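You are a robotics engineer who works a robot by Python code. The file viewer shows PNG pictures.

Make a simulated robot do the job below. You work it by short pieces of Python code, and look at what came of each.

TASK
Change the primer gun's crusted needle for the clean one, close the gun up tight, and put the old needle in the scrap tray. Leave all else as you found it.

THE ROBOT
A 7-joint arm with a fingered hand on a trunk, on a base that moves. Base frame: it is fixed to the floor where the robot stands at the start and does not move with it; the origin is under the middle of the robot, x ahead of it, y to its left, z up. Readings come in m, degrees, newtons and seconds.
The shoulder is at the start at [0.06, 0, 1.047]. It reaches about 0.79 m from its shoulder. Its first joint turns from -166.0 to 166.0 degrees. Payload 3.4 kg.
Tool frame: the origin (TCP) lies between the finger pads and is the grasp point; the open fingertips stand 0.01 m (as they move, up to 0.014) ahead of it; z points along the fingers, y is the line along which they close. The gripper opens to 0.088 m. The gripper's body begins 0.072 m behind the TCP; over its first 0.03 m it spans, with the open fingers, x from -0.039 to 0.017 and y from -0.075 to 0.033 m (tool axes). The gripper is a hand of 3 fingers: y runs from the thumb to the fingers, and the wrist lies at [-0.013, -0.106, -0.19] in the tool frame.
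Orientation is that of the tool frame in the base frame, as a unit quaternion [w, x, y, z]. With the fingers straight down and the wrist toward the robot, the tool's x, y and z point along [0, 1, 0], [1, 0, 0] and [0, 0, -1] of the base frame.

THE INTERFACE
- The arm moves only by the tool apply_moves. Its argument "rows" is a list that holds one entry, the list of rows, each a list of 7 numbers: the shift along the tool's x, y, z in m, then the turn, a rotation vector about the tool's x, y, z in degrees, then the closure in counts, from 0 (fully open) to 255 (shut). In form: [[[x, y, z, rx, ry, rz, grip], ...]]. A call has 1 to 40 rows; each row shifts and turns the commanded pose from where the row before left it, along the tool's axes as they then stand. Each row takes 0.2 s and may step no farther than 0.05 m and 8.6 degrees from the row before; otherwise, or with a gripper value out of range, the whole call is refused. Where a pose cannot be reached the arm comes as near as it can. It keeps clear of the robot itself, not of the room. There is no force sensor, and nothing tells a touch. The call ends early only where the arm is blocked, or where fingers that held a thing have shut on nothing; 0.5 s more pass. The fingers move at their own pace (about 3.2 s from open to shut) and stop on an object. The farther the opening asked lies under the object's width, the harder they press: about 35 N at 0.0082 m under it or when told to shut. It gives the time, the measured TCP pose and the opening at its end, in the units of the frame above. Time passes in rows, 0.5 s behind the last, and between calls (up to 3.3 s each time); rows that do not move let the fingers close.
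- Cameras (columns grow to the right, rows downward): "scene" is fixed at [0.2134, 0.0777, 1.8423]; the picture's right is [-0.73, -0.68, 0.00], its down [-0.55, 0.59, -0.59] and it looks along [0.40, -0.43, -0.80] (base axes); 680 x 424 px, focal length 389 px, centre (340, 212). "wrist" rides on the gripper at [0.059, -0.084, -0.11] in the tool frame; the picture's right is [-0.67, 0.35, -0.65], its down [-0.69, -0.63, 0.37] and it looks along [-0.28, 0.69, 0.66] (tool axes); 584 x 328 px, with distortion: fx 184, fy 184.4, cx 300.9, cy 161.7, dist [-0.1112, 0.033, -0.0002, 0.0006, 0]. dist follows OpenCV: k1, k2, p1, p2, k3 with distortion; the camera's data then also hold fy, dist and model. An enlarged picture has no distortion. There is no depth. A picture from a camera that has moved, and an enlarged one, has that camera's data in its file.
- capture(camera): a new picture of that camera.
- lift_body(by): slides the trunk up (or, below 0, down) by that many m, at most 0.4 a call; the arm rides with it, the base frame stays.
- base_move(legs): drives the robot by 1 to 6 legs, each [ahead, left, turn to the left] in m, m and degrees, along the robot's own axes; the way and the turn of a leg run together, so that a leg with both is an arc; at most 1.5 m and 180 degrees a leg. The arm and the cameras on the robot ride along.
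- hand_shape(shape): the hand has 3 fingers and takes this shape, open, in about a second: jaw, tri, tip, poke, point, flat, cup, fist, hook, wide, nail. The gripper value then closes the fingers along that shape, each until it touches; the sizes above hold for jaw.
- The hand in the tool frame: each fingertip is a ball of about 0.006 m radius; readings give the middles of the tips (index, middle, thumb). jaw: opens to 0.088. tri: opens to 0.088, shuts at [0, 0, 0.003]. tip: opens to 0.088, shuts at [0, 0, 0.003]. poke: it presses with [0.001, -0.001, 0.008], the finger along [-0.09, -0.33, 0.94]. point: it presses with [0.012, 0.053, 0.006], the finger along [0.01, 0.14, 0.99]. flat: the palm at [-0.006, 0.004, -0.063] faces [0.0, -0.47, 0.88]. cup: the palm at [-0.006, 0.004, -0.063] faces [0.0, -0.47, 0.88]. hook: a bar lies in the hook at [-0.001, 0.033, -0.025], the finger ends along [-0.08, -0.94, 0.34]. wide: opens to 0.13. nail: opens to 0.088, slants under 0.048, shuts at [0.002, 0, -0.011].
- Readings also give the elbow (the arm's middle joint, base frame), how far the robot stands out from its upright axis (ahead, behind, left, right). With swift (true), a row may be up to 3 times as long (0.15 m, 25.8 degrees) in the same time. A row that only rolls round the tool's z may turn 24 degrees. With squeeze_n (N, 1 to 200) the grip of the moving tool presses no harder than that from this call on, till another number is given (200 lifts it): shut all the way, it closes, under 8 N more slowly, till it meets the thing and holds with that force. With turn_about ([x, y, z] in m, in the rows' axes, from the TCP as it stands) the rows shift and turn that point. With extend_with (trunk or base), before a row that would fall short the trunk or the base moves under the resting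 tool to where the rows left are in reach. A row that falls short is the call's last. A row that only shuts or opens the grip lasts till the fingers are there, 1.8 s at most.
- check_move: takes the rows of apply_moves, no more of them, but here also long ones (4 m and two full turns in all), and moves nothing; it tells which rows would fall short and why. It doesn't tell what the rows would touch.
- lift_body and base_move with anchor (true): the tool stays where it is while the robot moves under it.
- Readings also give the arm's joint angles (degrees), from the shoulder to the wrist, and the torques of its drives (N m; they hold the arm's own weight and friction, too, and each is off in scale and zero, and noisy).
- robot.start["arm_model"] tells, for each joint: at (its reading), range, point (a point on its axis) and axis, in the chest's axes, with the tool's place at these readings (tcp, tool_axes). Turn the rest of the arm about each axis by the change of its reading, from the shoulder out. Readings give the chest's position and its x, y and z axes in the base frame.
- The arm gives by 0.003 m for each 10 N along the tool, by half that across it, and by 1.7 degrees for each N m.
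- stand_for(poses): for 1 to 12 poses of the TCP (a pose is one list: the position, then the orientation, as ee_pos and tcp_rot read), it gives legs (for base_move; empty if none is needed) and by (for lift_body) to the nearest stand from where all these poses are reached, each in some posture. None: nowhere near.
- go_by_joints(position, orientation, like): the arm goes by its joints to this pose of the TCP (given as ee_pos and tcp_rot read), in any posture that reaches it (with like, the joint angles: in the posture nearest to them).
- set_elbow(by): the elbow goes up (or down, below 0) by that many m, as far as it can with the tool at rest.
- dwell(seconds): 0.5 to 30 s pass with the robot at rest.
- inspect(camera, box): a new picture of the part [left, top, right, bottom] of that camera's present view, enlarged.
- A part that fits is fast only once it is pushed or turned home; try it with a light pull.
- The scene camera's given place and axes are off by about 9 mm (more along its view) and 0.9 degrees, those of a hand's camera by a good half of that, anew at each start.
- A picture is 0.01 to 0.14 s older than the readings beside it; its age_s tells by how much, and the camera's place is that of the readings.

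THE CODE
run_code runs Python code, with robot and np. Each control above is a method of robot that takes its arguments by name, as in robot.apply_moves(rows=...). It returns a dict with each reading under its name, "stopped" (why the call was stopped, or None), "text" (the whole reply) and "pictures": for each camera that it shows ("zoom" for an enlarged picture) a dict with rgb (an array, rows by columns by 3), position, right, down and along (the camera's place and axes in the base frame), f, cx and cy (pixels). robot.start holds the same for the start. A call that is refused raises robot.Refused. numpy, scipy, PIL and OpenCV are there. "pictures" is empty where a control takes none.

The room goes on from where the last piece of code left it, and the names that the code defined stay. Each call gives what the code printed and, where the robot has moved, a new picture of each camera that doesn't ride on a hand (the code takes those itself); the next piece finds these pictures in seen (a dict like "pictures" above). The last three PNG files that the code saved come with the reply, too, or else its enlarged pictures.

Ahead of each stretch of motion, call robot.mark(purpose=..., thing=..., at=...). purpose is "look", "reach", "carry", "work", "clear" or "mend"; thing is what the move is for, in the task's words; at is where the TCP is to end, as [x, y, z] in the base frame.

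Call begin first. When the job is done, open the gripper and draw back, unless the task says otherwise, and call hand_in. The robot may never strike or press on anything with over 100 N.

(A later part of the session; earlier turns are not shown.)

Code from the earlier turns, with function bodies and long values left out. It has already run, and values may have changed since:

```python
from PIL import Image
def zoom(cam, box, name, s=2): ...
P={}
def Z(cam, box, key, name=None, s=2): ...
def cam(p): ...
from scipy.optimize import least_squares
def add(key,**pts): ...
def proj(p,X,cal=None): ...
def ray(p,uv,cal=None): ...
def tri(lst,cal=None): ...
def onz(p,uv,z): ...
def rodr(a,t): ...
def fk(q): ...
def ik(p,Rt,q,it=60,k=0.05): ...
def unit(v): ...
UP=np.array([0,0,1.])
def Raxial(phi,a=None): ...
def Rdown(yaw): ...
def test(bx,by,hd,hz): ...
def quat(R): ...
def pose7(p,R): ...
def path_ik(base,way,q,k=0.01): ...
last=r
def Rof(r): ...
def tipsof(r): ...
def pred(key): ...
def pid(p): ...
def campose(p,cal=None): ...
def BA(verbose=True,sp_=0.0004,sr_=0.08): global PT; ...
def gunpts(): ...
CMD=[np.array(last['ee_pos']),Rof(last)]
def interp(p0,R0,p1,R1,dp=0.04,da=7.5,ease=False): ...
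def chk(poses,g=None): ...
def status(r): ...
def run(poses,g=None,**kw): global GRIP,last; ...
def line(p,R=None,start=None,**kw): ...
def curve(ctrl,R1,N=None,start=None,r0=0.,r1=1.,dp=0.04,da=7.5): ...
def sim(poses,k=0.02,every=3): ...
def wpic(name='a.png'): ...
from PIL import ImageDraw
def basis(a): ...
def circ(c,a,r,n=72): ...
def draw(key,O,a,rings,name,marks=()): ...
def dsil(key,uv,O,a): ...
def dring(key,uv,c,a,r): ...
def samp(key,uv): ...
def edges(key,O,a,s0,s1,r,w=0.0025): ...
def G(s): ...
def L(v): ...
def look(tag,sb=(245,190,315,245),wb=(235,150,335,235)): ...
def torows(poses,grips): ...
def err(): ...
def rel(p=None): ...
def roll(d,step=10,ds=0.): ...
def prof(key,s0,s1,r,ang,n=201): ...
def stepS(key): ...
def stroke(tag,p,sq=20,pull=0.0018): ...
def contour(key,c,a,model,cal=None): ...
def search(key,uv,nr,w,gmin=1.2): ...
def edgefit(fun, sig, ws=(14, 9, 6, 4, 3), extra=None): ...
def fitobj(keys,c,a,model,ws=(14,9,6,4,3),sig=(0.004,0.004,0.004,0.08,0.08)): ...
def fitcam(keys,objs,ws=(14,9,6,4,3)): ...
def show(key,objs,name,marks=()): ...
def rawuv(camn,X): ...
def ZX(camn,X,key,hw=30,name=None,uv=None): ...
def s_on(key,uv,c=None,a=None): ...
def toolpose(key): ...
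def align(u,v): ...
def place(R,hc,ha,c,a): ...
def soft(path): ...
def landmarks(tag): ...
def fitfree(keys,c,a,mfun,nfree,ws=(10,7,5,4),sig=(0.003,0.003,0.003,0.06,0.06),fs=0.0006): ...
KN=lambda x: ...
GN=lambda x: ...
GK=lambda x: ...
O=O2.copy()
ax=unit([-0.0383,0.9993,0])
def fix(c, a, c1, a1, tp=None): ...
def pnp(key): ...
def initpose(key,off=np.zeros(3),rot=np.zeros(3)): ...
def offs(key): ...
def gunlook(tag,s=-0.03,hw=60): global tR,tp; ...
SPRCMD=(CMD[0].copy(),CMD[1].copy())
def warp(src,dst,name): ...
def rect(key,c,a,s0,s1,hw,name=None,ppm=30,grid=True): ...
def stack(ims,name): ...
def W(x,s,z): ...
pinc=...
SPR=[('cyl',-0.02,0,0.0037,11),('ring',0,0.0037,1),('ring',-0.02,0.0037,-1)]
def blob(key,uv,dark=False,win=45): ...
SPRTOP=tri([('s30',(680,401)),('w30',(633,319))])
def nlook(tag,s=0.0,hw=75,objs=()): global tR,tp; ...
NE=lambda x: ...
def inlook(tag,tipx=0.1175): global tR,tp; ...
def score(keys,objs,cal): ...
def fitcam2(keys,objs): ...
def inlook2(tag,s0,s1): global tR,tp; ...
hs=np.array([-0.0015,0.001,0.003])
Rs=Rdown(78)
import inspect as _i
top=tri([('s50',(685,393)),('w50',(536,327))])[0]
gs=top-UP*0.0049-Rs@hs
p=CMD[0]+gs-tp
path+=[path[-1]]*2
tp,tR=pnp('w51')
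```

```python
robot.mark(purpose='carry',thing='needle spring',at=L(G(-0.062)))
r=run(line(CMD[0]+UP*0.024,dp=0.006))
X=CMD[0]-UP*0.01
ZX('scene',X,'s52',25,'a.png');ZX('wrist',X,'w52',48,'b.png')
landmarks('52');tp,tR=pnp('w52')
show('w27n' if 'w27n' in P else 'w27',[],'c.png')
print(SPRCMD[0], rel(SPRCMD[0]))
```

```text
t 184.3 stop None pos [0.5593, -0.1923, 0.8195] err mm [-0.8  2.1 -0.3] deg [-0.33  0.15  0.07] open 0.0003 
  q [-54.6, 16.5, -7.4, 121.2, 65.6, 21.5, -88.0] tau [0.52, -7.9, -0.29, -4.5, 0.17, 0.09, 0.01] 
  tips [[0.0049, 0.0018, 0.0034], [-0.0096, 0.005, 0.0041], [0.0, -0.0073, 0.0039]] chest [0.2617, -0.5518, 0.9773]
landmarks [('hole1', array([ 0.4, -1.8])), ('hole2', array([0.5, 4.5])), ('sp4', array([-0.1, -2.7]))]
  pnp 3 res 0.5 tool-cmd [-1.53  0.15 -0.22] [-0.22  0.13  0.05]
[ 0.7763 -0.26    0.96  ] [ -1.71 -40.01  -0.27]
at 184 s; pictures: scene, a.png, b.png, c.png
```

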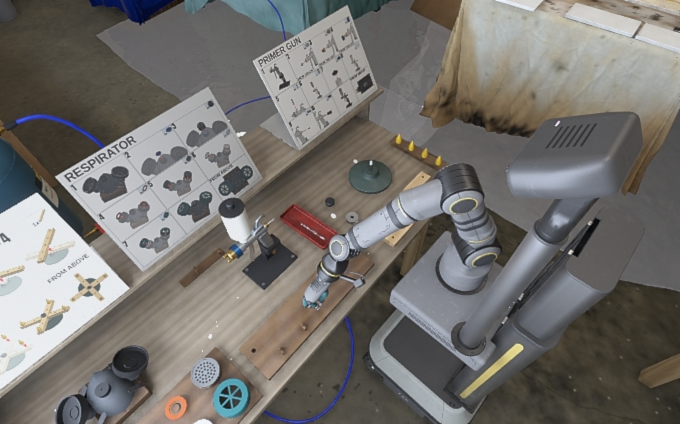

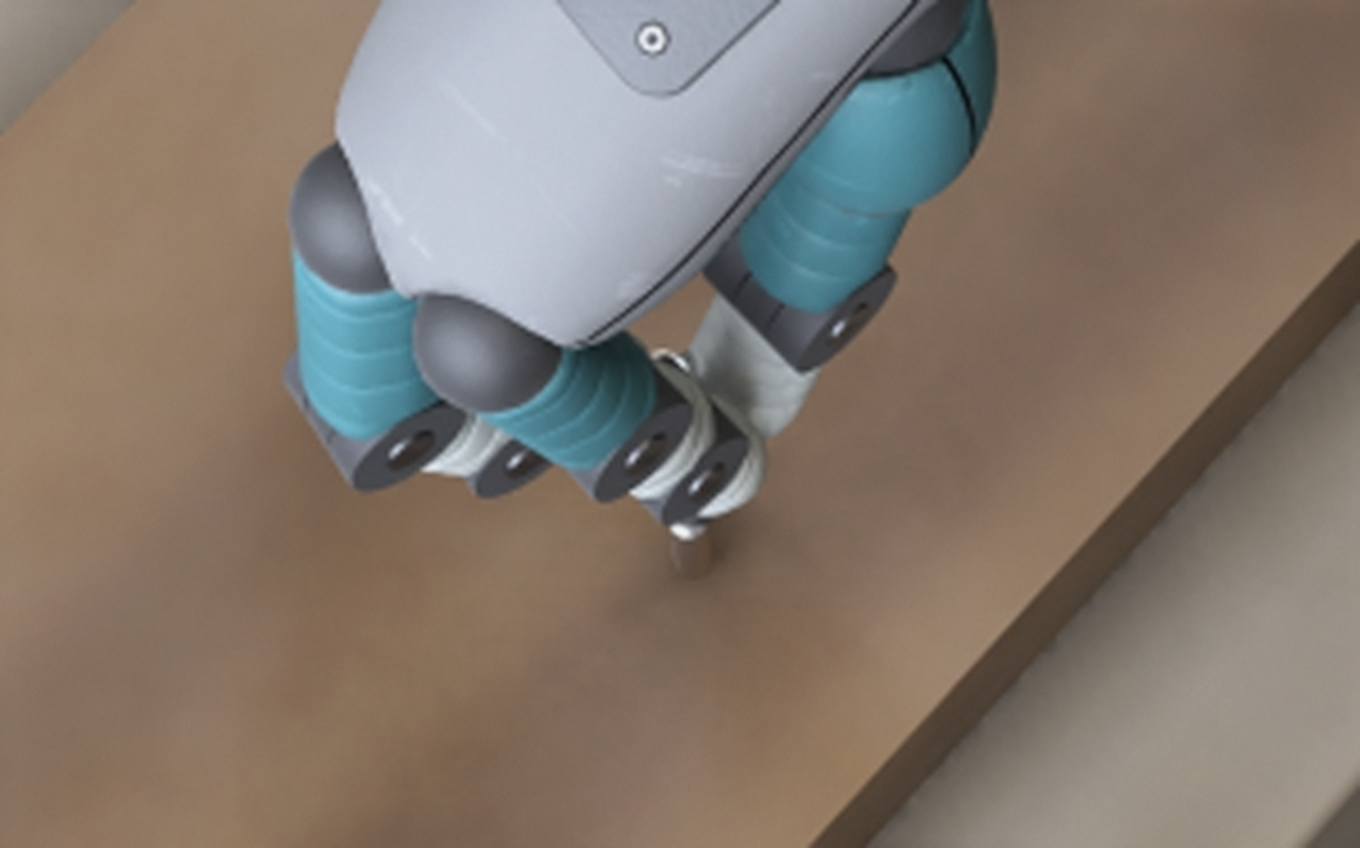

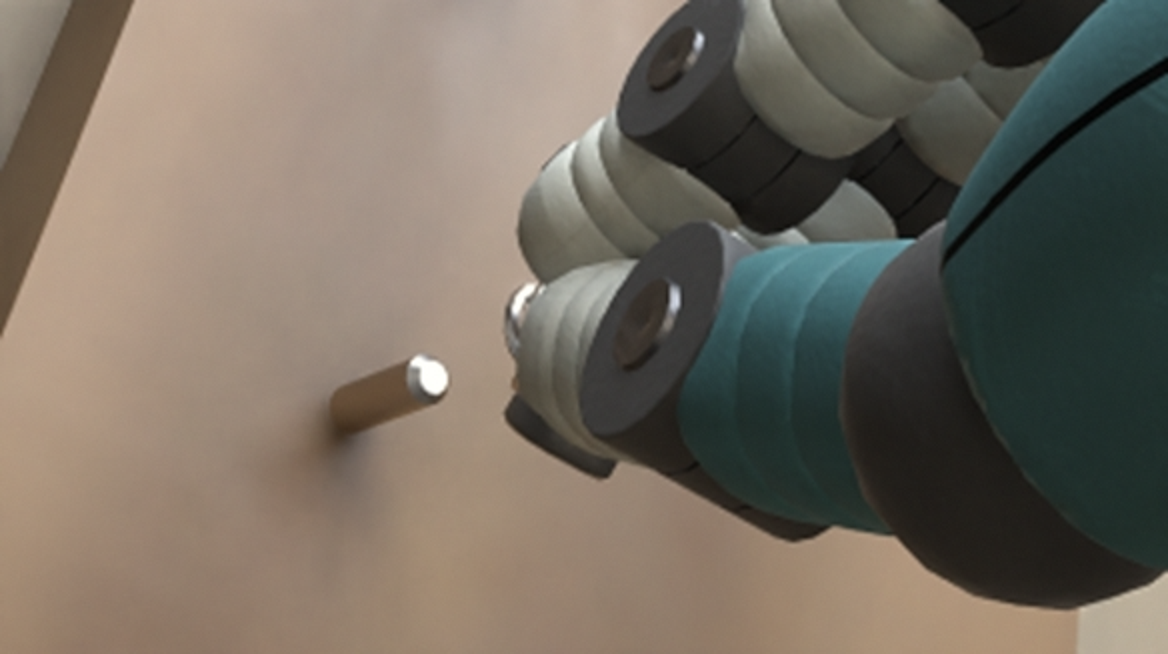

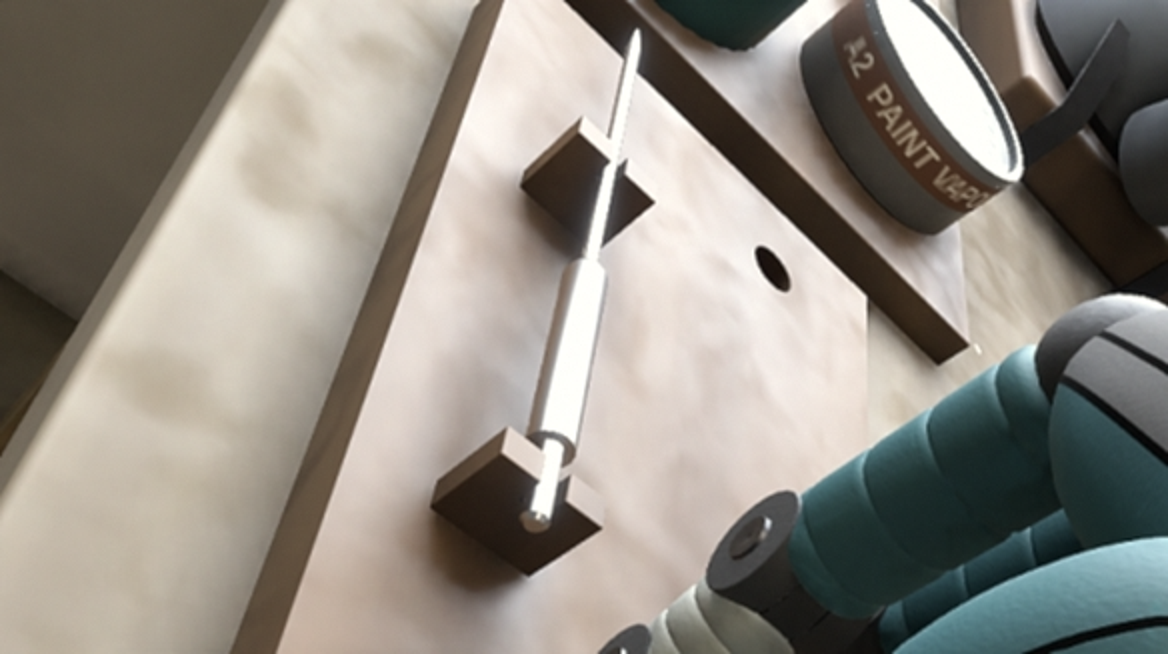

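```python
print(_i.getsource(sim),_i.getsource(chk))
RA=Raxial(-130);OFF=offs('w24');print(OFF)
hf=np.array([-0.0015,0.001,0.016])
p=G(-0.0445)-0.00035*UP-RA@hf-OFF[0]
path=soft(curve([(0.565,-0.21,0.93),(0.70,-0.37,0.97),p-ax*0.09,p],RA,r0=0.08,r1=0.85,dp=0.035))
print(len(path));chk(path);sim(path)
print(np.array([q[0] for q in path]).round(3))
```

```text
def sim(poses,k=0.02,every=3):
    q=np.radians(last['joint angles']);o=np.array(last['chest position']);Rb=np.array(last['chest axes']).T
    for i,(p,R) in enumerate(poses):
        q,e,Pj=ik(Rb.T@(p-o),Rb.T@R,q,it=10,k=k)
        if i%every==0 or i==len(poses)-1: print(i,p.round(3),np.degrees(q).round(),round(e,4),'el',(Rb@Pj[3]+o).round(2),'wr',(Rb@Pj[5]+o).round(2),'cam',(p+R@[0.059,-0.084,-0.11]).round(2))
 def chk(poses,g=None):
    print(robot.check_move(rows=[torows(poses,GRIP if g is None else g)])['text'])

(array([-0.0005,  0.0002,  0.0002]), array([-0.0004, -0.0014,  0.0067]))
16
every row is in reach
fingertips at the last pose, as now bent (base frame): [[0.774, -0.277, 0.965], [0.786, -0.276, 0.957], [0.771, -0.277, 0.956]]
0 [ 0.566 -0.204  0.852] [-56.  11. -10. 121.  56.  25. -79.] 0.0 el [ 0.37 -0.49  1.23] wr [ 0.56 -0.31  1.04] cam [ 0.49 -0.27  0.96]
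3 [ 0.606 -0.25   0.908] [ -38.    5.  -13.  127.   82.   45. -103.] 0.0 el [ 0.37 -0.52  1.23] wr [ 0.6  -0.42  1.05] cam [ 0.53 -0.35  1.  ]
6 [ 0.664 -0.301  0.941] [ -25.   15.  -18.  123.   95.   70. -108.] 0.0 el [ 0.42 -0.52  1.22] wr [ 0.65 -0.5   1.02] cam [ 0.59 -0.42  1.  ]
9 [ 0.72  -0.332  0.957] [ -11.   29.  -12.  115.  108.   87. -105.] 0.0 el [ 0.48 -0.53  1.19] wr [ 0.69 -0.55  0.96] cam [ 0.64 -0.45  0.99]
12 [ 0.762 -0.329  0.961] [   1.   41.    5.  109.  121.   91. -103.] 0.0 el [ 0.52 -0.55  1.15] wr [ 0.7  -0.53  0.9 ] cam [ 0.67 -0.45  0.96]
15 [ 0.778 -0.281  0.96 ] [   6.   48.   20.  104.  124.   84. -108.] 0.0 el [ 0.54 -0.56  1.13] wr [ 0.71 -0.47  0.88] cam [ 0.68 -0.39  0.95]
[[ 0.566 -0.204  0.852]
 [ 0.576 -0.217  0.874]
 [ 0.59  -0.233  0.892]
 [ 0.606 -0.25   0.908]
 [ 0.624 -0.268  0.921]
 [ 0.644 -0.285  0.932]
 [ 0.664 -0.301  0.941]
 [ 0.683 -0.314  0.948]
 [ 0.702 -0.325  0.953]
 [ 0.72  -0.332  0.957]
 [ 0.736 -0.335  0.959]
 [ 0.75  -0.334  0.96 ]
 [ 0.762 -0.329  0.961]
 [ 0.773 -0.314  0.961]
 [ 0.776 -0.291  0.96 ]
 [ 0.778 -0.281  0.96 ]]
at 184 s; pictures: scene
```

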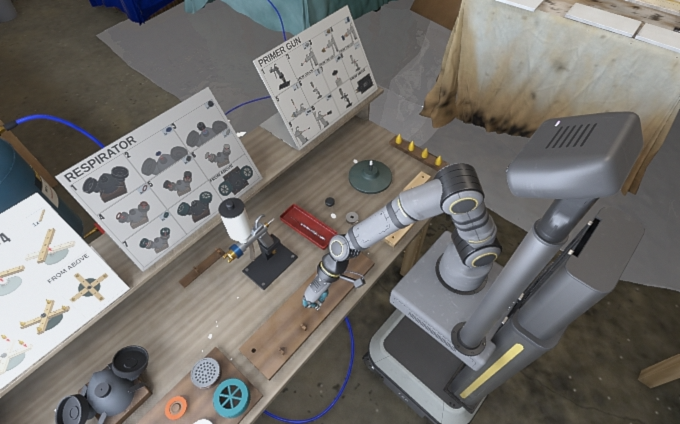

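```python
robot.mark(purpose='carry',thing='needle spring',at=L(p))
r=run(path)
gunlook('53',-0.04,56)
ims=[rect('s53',O,ax,-0.005,-0.07,0.014,ppm=20),rect('w53',O,ax,-0.005,-0.07,0.014,ppm=20)];stack(ims,'c.png')
```

```text
t 188.0 stop None pos [0.7773, -0.2802, 0.9609] err mm [-0.2  0.4  0.7] deg [-0.28  0.04  0.08] open 0.0003 
  q [-15.7, 46.2, -5.0, 103.4, 136.9, 93.8, -98.7] tau [0.13, -11.39, -0.04, -3.7, 0.34, 0.58, -0.01] 
  tips [[0.005, -0.0019, 0.0017], [-0.0102, 0.0041, 0.0041], [-0.0027, -0.0049, 0.0021]] chest [0.2621, -0.552, 0.978]
  fit inliers 85 / 172 sd [0.0003 0.0003 0.0005 0.002  0.0017 0.0021]
  poff [-0.001   0.0005  0.0001  0.0036 -0.0039  0.0011]
[ -2.01 -58.75   0.03] tool-cmd [-0.8406  1.9162  0.081 ]
s53 up = [0.845 0.032 0.534]
w53 up = [-0.085 -0.003  0.996]
at 188 s; pictures: scene, a.png, b.png, c.png
```

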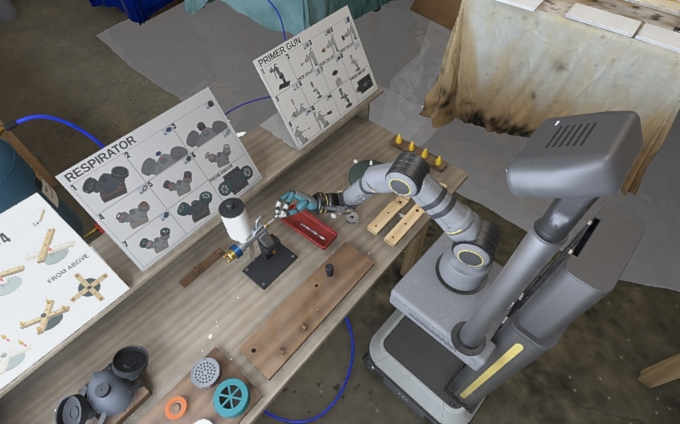

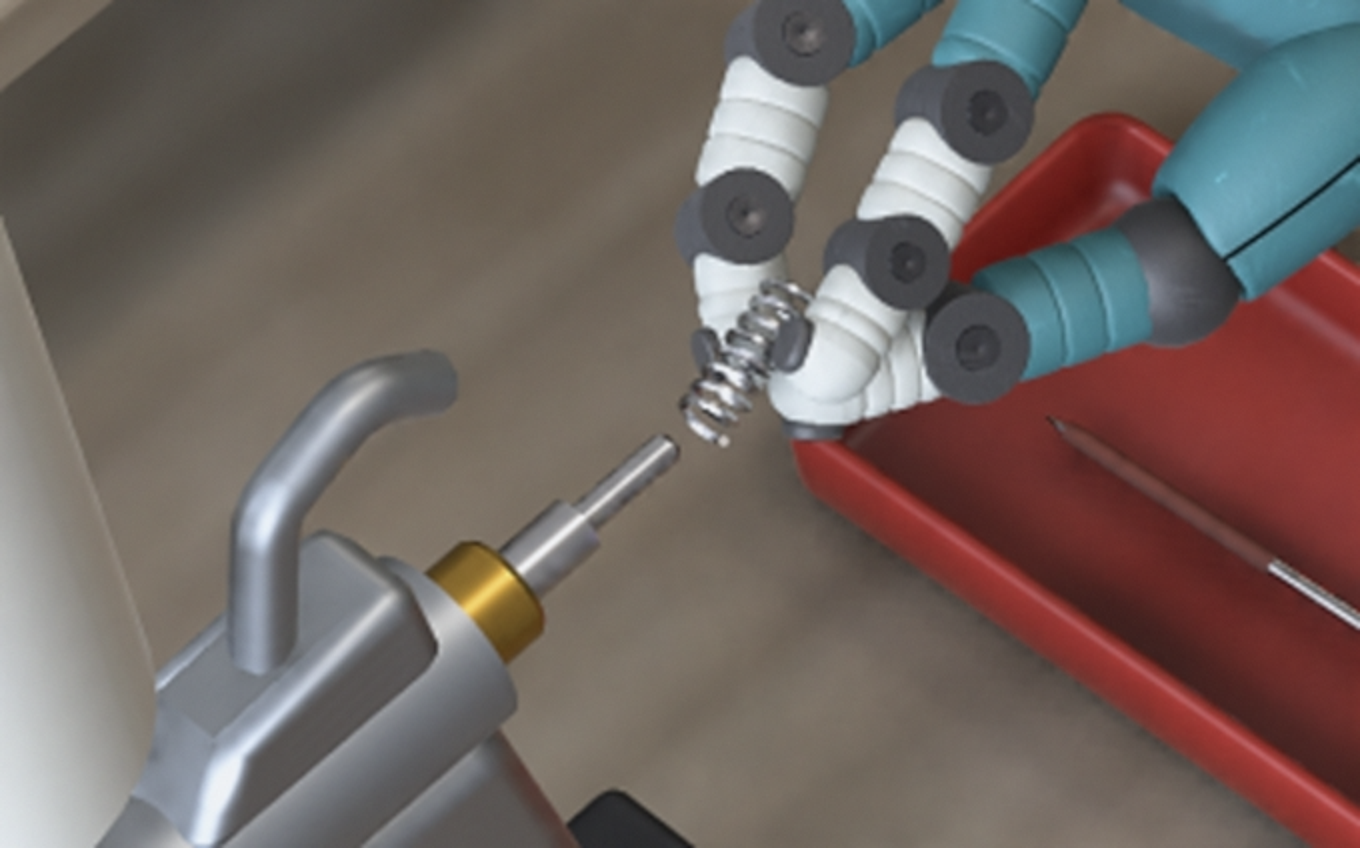

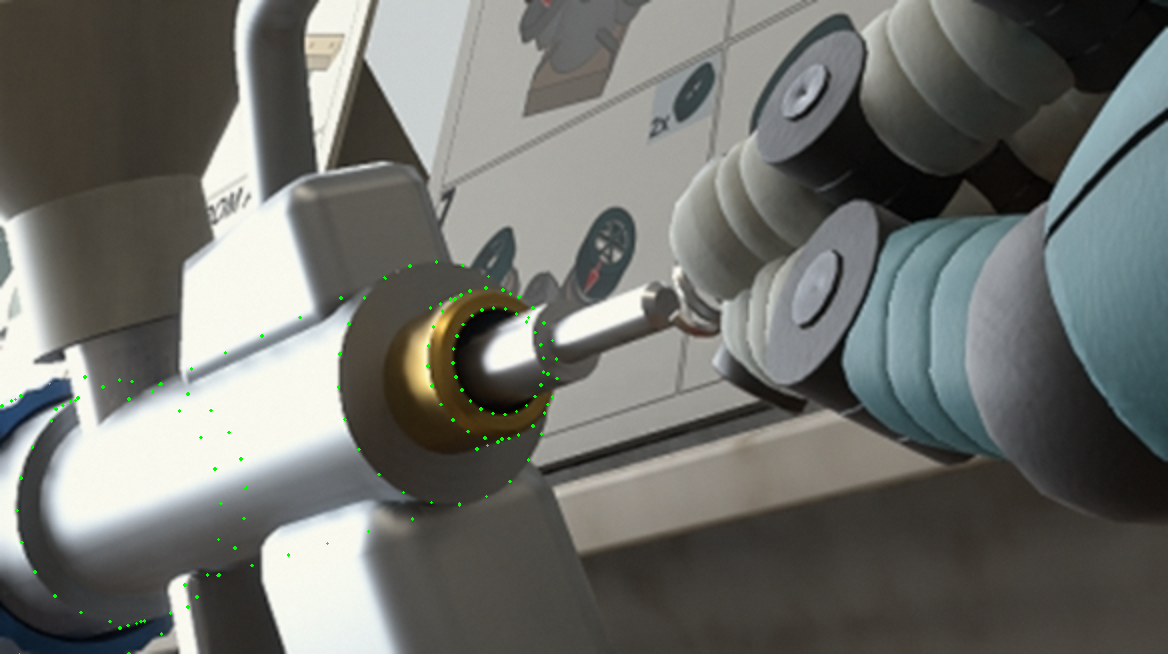

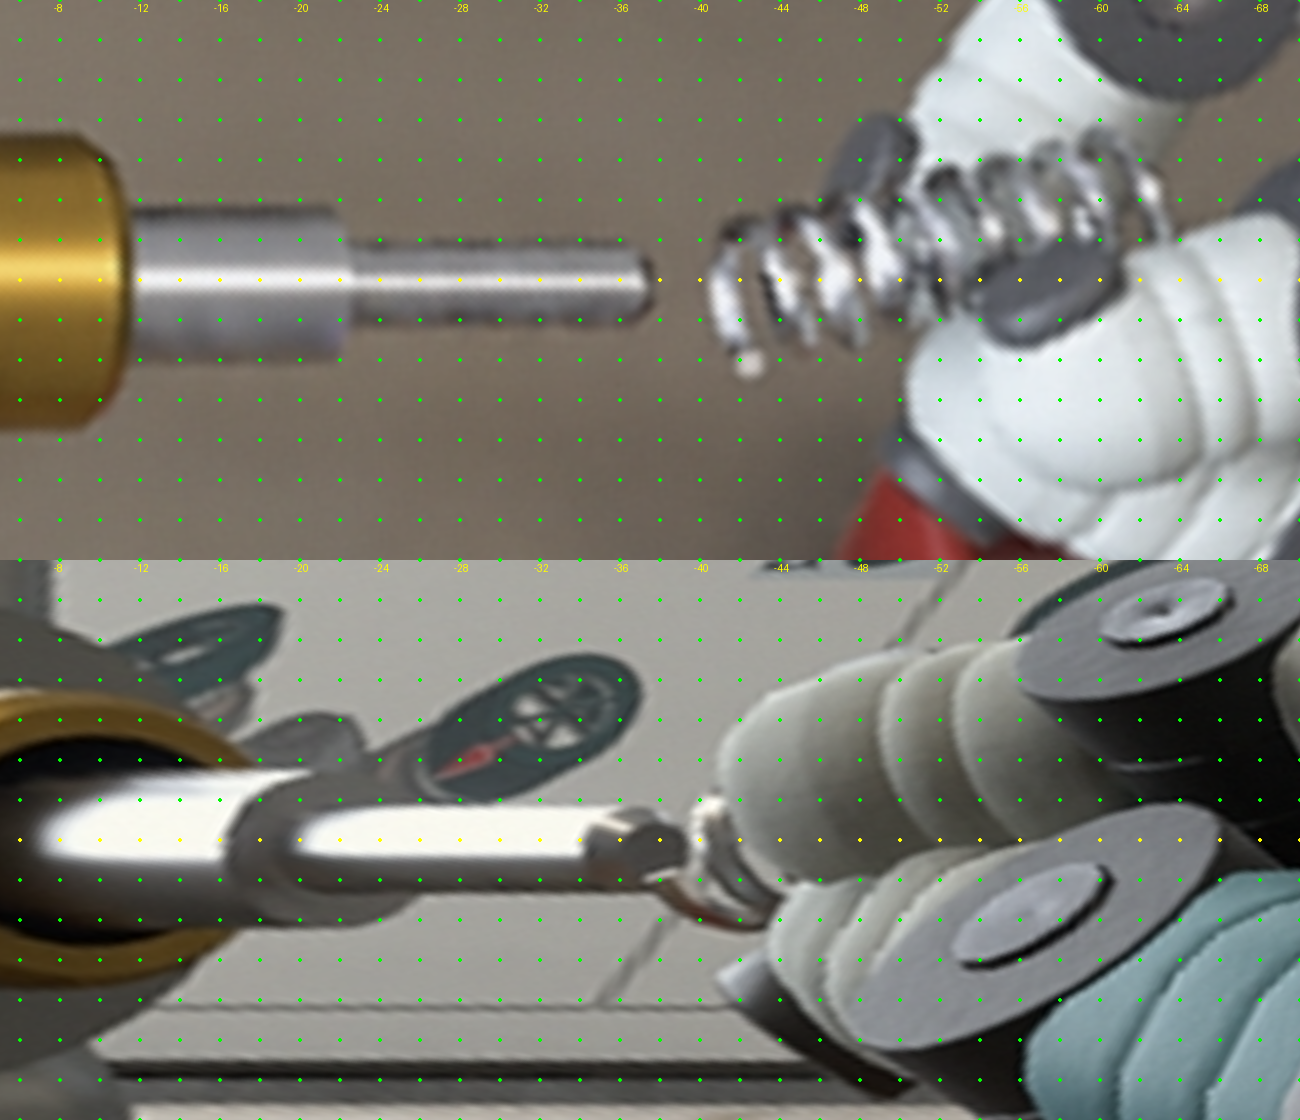

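```python
ZX('scene',G(-0.05),'s53z',12,'a.png');ZX('wrist',G(-0.045),'w53z',20,'b.png')
print(pid(P['w53z'])==pid(P['w53']))
for t in last['fingertips']: print(rel(tp+tR@np.array(t)))
print(SPR, rel(campose(P['w53'])[0]), rel(campose(P['s53'])[0]))
show('s21z',[],'c.png')
```

```text
True
[ -6.69 -57.08   2.63]
[  7.67 -54.61  -5.14]
[ -4.03 -56.67  -5.2 ]
[('cyl', -0.02, 0, 0.0037, 11), ('ring', 0, 0.0037, 1), ('ring', -0.02, 0.0037, -1)] [-105.92 -168.73   -9.03] [-554.89  318.19  879.66]
at 188 s; pictures: a.png, b.png, c.png
```

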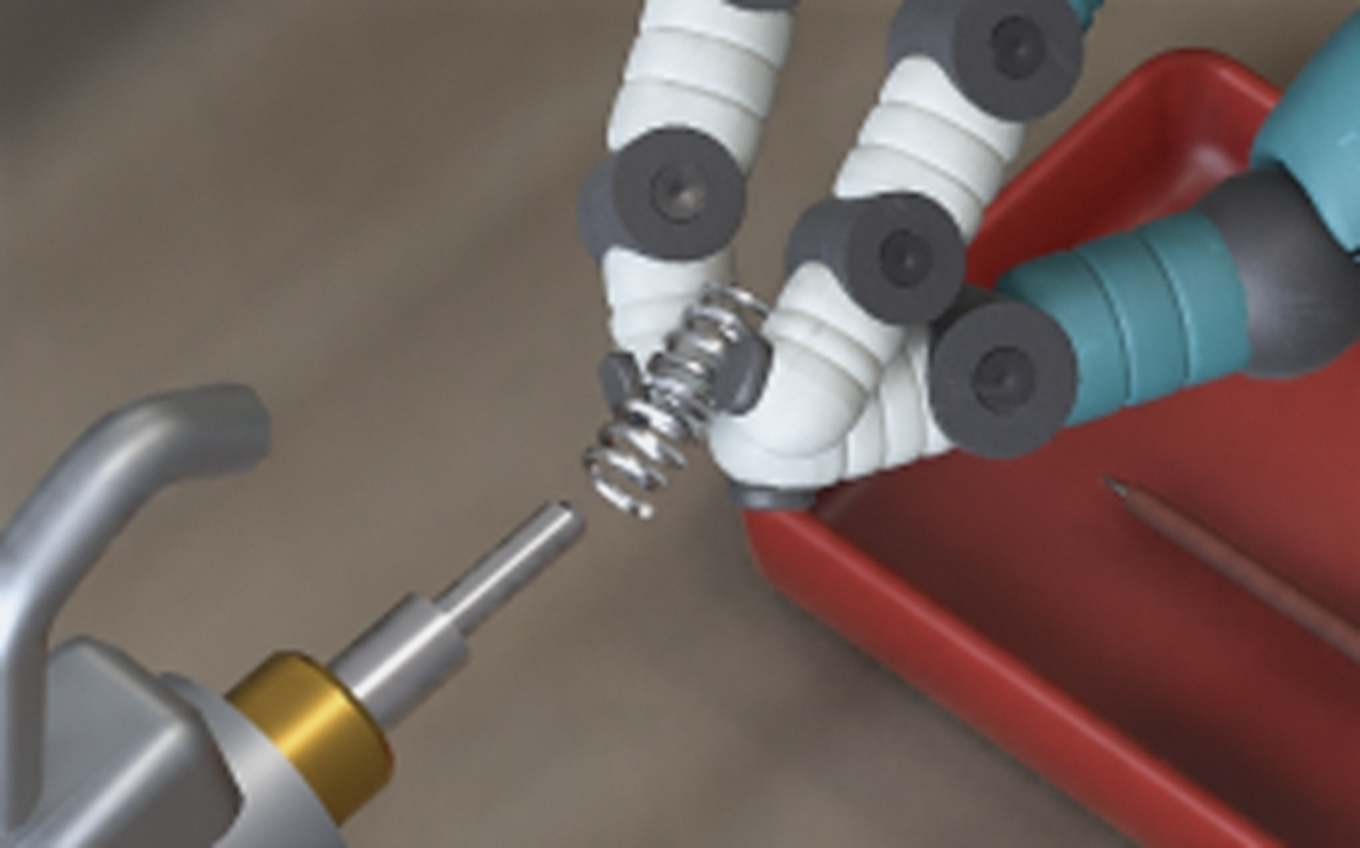

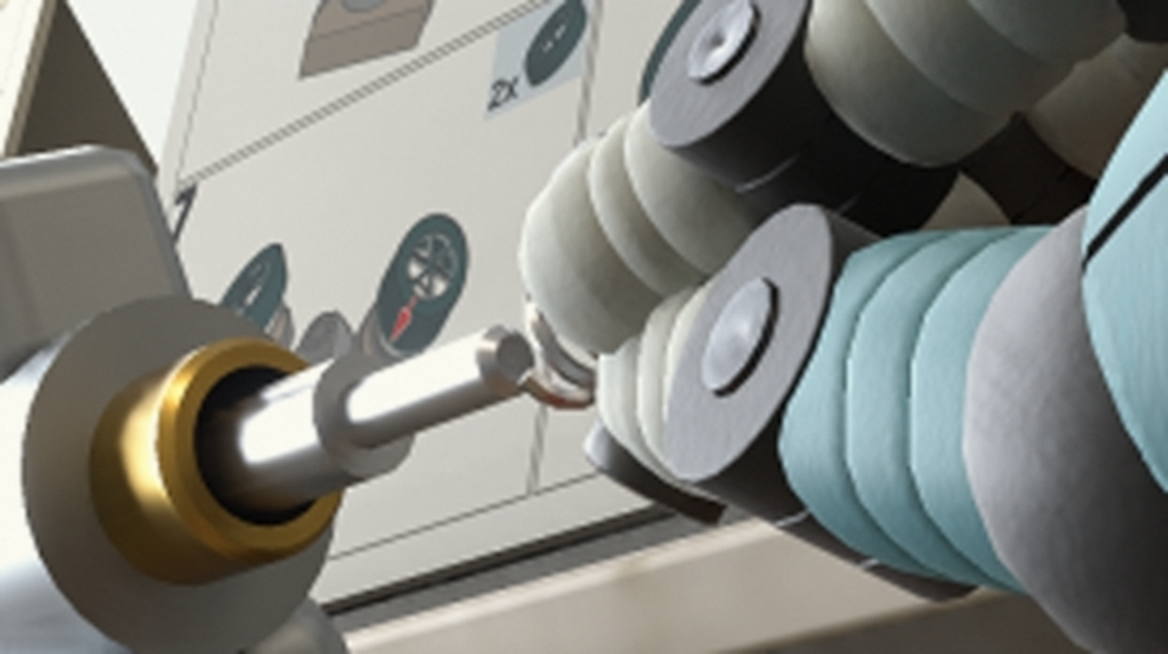

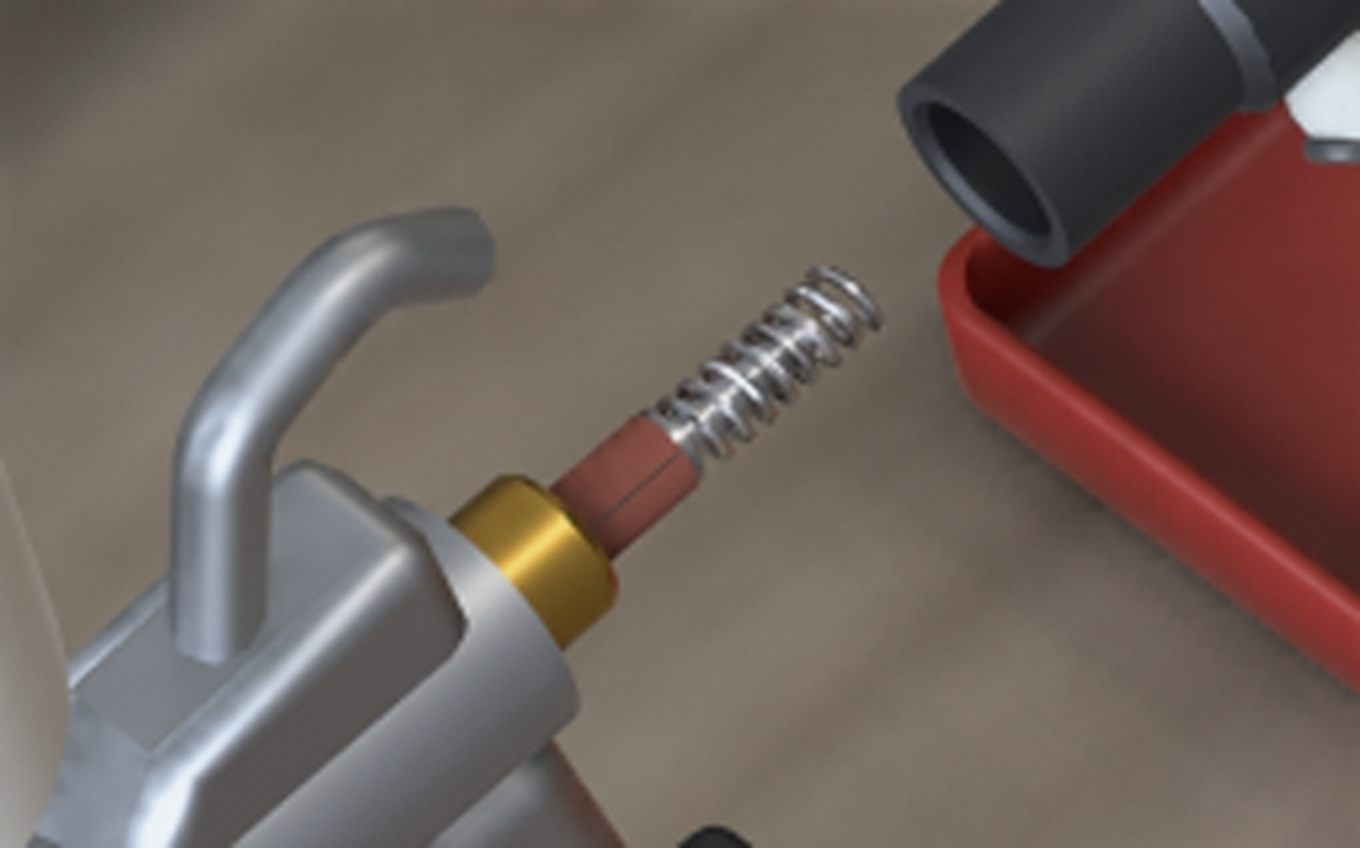

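```python
def crop(key,box,name=None,k=4,pts=None):
    p=P[key];l,t,r_,b=box
    im=Image.fromarray(p['rgb']).resize(((r_-l)*k,(b-t)*k),Image.LANCZOS,box=(l/2,t/2,r_/2,b/2));d=ImageDraw.Draw(im)
    for u in range(l//20*20+20,r_,20): d.text(((u-l)*k-8,0),str(u),fill=(255,255,0));d.line([(u-l)*k,12,(u-l)*k,20],fill=(255,255,0))
    for v in range(t//20*20+20,b,20): d.text((0,(v-t)*k-5),str(v),fill=(255,255,0));d.line([22,(v-t)*k,30,(v-t)*k],fill=(255,255,0))
    if pts is not None:
        for u,v in proj(key,pts): x,y=(u-l)*k,(v-t)*k;d.ellipse([x-1.5,y-1.5,x+1.5,y+1.5],fill=(0,255,0))
    if name: im.save(name)
    return im
crop('s53z',(540,260,820,540),'a.png');crop('s21z',(620,230,900,510),'b.png');crop('w53z',(460,260,660,440),'c.png',5)
print(P['s53z']['f'],P['s21z']['f'])
```

```text
6222.6 6222.6
at 188 s; pictures: a.png, b.png, c.png
```

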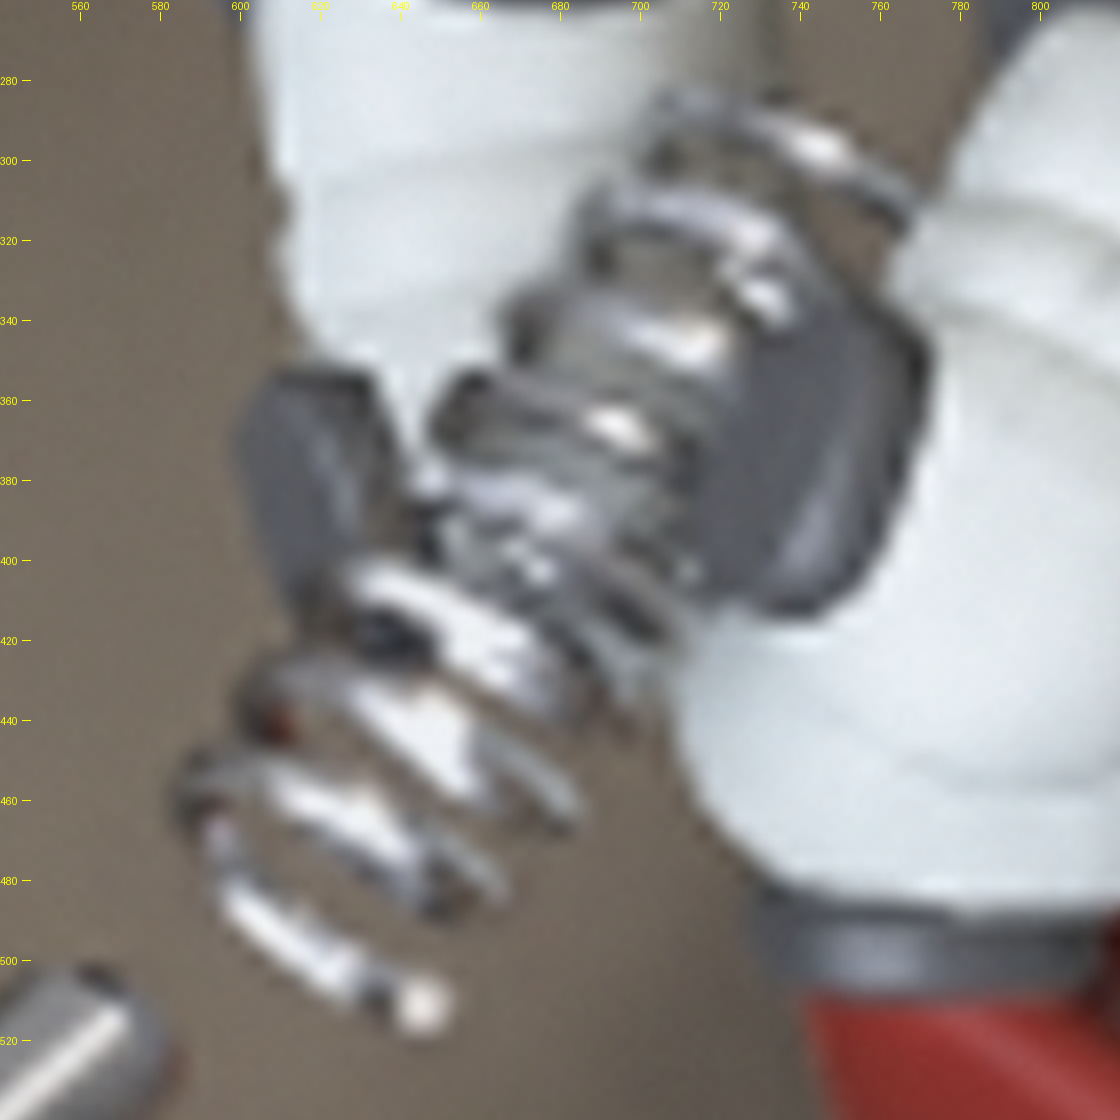

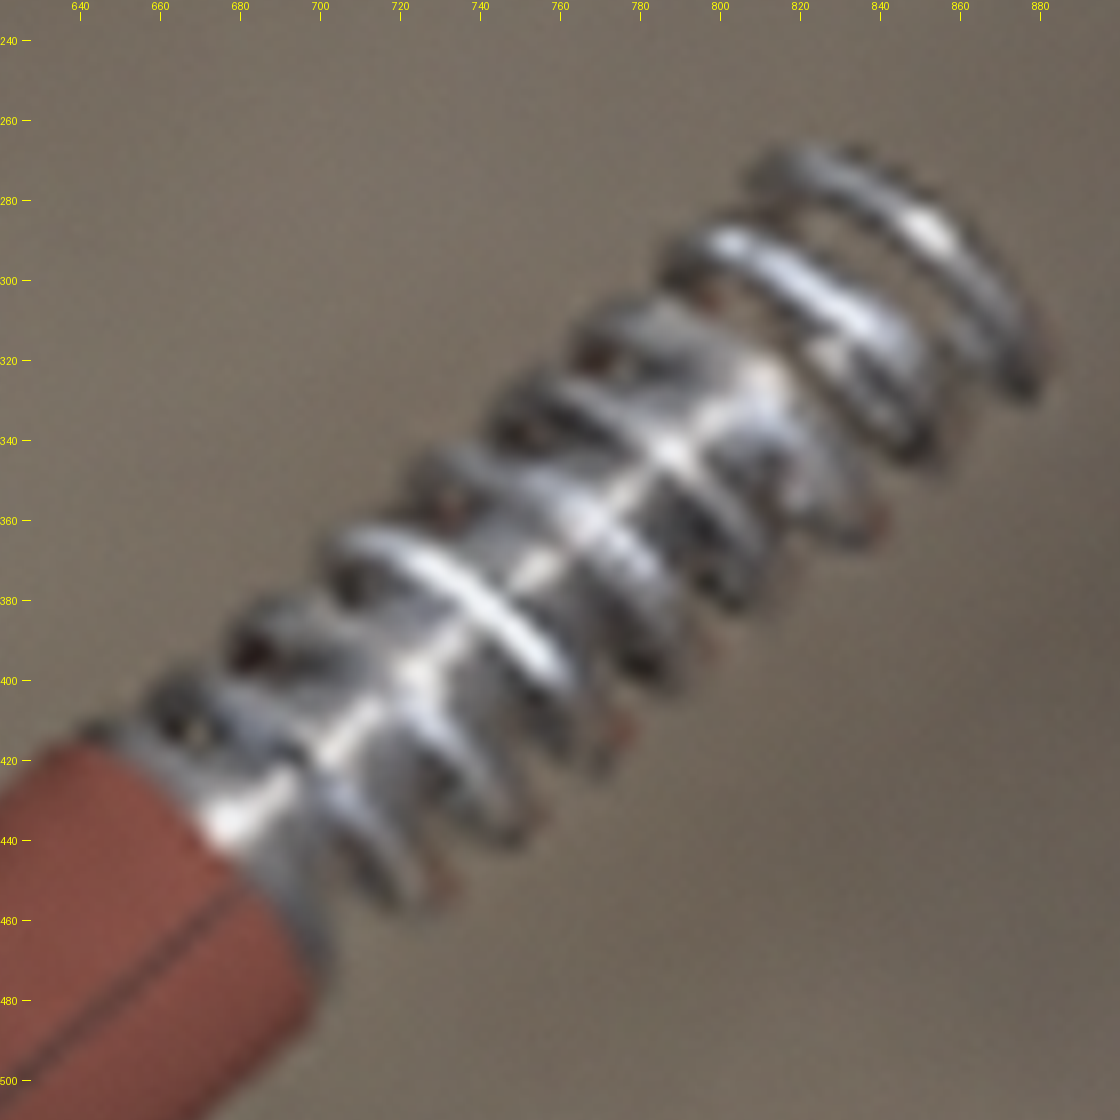

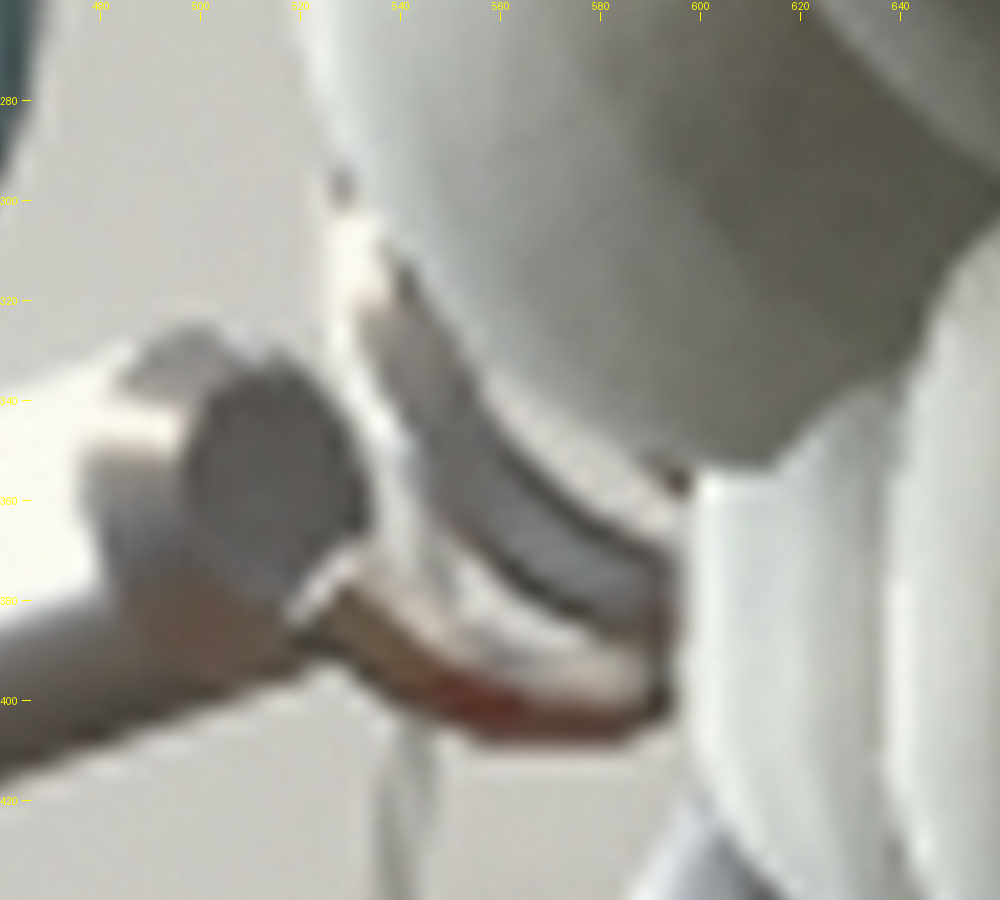

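```python
def helix(c,a,ph,h,R=0.0032,pit=0.00265,n=7.6):
    e1=unit(np.cross(a,UP));e2=np.cross(a,e1);t=np.linspace(0,n,900)
    return c-a*(t*pit)[:,None]+R*(np.cos(ph+h*2*np.pi*t)[:,None]*e1+np.sin(ph+h*2*np.pi*t)[:,None]*e2),t
sp=[((645,511),0,0),((625,503),0,.4),((605,491),0,.5),((595,472),.1,.6),((591,458),.2,.7),((605,454),.3,.8),((630,464),.4,.9),((650,473),.5,1),((664,484),.6,1.1),((607,436),1.2,1.7),((625,431),1.3,1.8),((648,438),1.4,1.9),((670,451),1.5,2),((684,463),1.6,2.1),((640,406),2.3,2.8),((665,418),2.4,2.9),((677,387),3.4,3.9),((657,363),4.2,4.7),((694,366),4.4,4.9),((674,340),5.2,5.7),((712,345),5.4,5.9),((691,316),6.2,6.7),((728,318),6.4,6.9),((712,287),7.2,7.7),((745,297),7.4,7.9),((768,312),7.5,8.)]
wp=[((525,382),0,.6),((545,395),0,.6),((565,401),0,.6),((588,400),0,.6),((532,305),.5,1.6),((538,330),.5,1.6),((552,355),.5,1.6),((572,373),.5,1.6),((592,381),.5,1.6)]
ex=np.cross(ax,UP)
def hx(x,h): 
    c=W(*x[:3]);a=unit(ax+x[3]*ex+x[4]*UP);return c,a,helix(c,a,x[5],h,x[6]/1e3,x[7]/1e3,8)
def res(x,h):
    c,a,(H,t)=hx(x,h);o=[]
    for k,pts in(('s53z',sp),('w53z',wp)):
        U=proj(k,H)
        for uv,t0,t1 in pts:
            if t1==0: o+=list(U[0]-uv);continue
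            m=np.where((t>=t0)&(t<=t1))[0];i=m[np.argmin(np.linalg.norm(U[m]-uv,axis=1))];i=min(i,len(t)-2);d=unit(U[i+1]-U[i]);o.append(d[0]*(uv[1]-U[i,1])-d[1]*(uv[0]-U[i,0]))
    return np.r_[np.array(o)/2,(x[6]-3.2)/0.15,(x[7]-2.65)/0.06]
out=[]
for h in(1,-1):
    for ph in np.arange(0,6.28,0.8):
        s=least_squares(res,[0,-42,-0.8,-0.2,-0.1,ph,3.2,2.65],args=(h,),x_scale=[1,1,1,.1,.1,.3,.2,.1],loss='soft_l1');out.append((s.cost,h,s.x,s.jac))
out.sort(key=lambda o:o[0])
for o in out[:4]: print(round(o[0],1),o[1],o[2].round(3))
_,h,x,J=out[0];print(np.sqrt(np.diag(np.linalg.inv(J.T@J))).round(3))
sc,sa,(H,t)=hx(x,h);XH=x
crop('s53z',(540,260,820,540),'a.png',pts=H);crop('w53z',(440,200,760,440),'b.png',4,pts=H)
print(tR.T@(sc-tp),tR.T@sa,np.degrees(np.arccos(sa@ax)))
for t_ in last['fingertips']:
    v=tp+tR@np.array(t_)-sc;print(v@sa,np.linalg.norm(np.cross(v,sa)))
print('tail',tri([('s53z',(573,513)),('w53z',(515,353))]),rel(tri([('s53z',(573,513)),('w53z',(515,353))])[0]))
```

```text
7.8 -1 [ -0.561 -42.002  -0.923  -0.183  -0.181   2.396   3.339   2.61 ]
7.8 -1 [ -0.562 -42.001  -0.921  -0.183  -0.181   2.397   3.338   2.61 ]
7.9 -1 [ -0.556 -42.008  -0.926  -0.182  -0.182   2.392   3.34    2.61 ]
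8.6 -1 [ -0.598 -41.77   -0.955  -0.183  -0.179   2.869   3.333   2.619]
[0.122 0.105 0.11  0.019 0.024 0.111 0.061 0.022]
[-0.0017  0.0006  0.0167] [-0.0225 -0.2437  0.9696] 14.44104143753205
-0.014133987781777317 0.00881107346113446
-0.012927352461031235 0.008798347142092138
-0.012841632354513537 0.008977091680214395
tail (array([ 0.7781, -0.2575,  0.9599]), [np.float64(0.09), np.float64(0.09)]) [  0.15 -37.59  -0.29]
at 188 s; pictures: a.png, b.png
```

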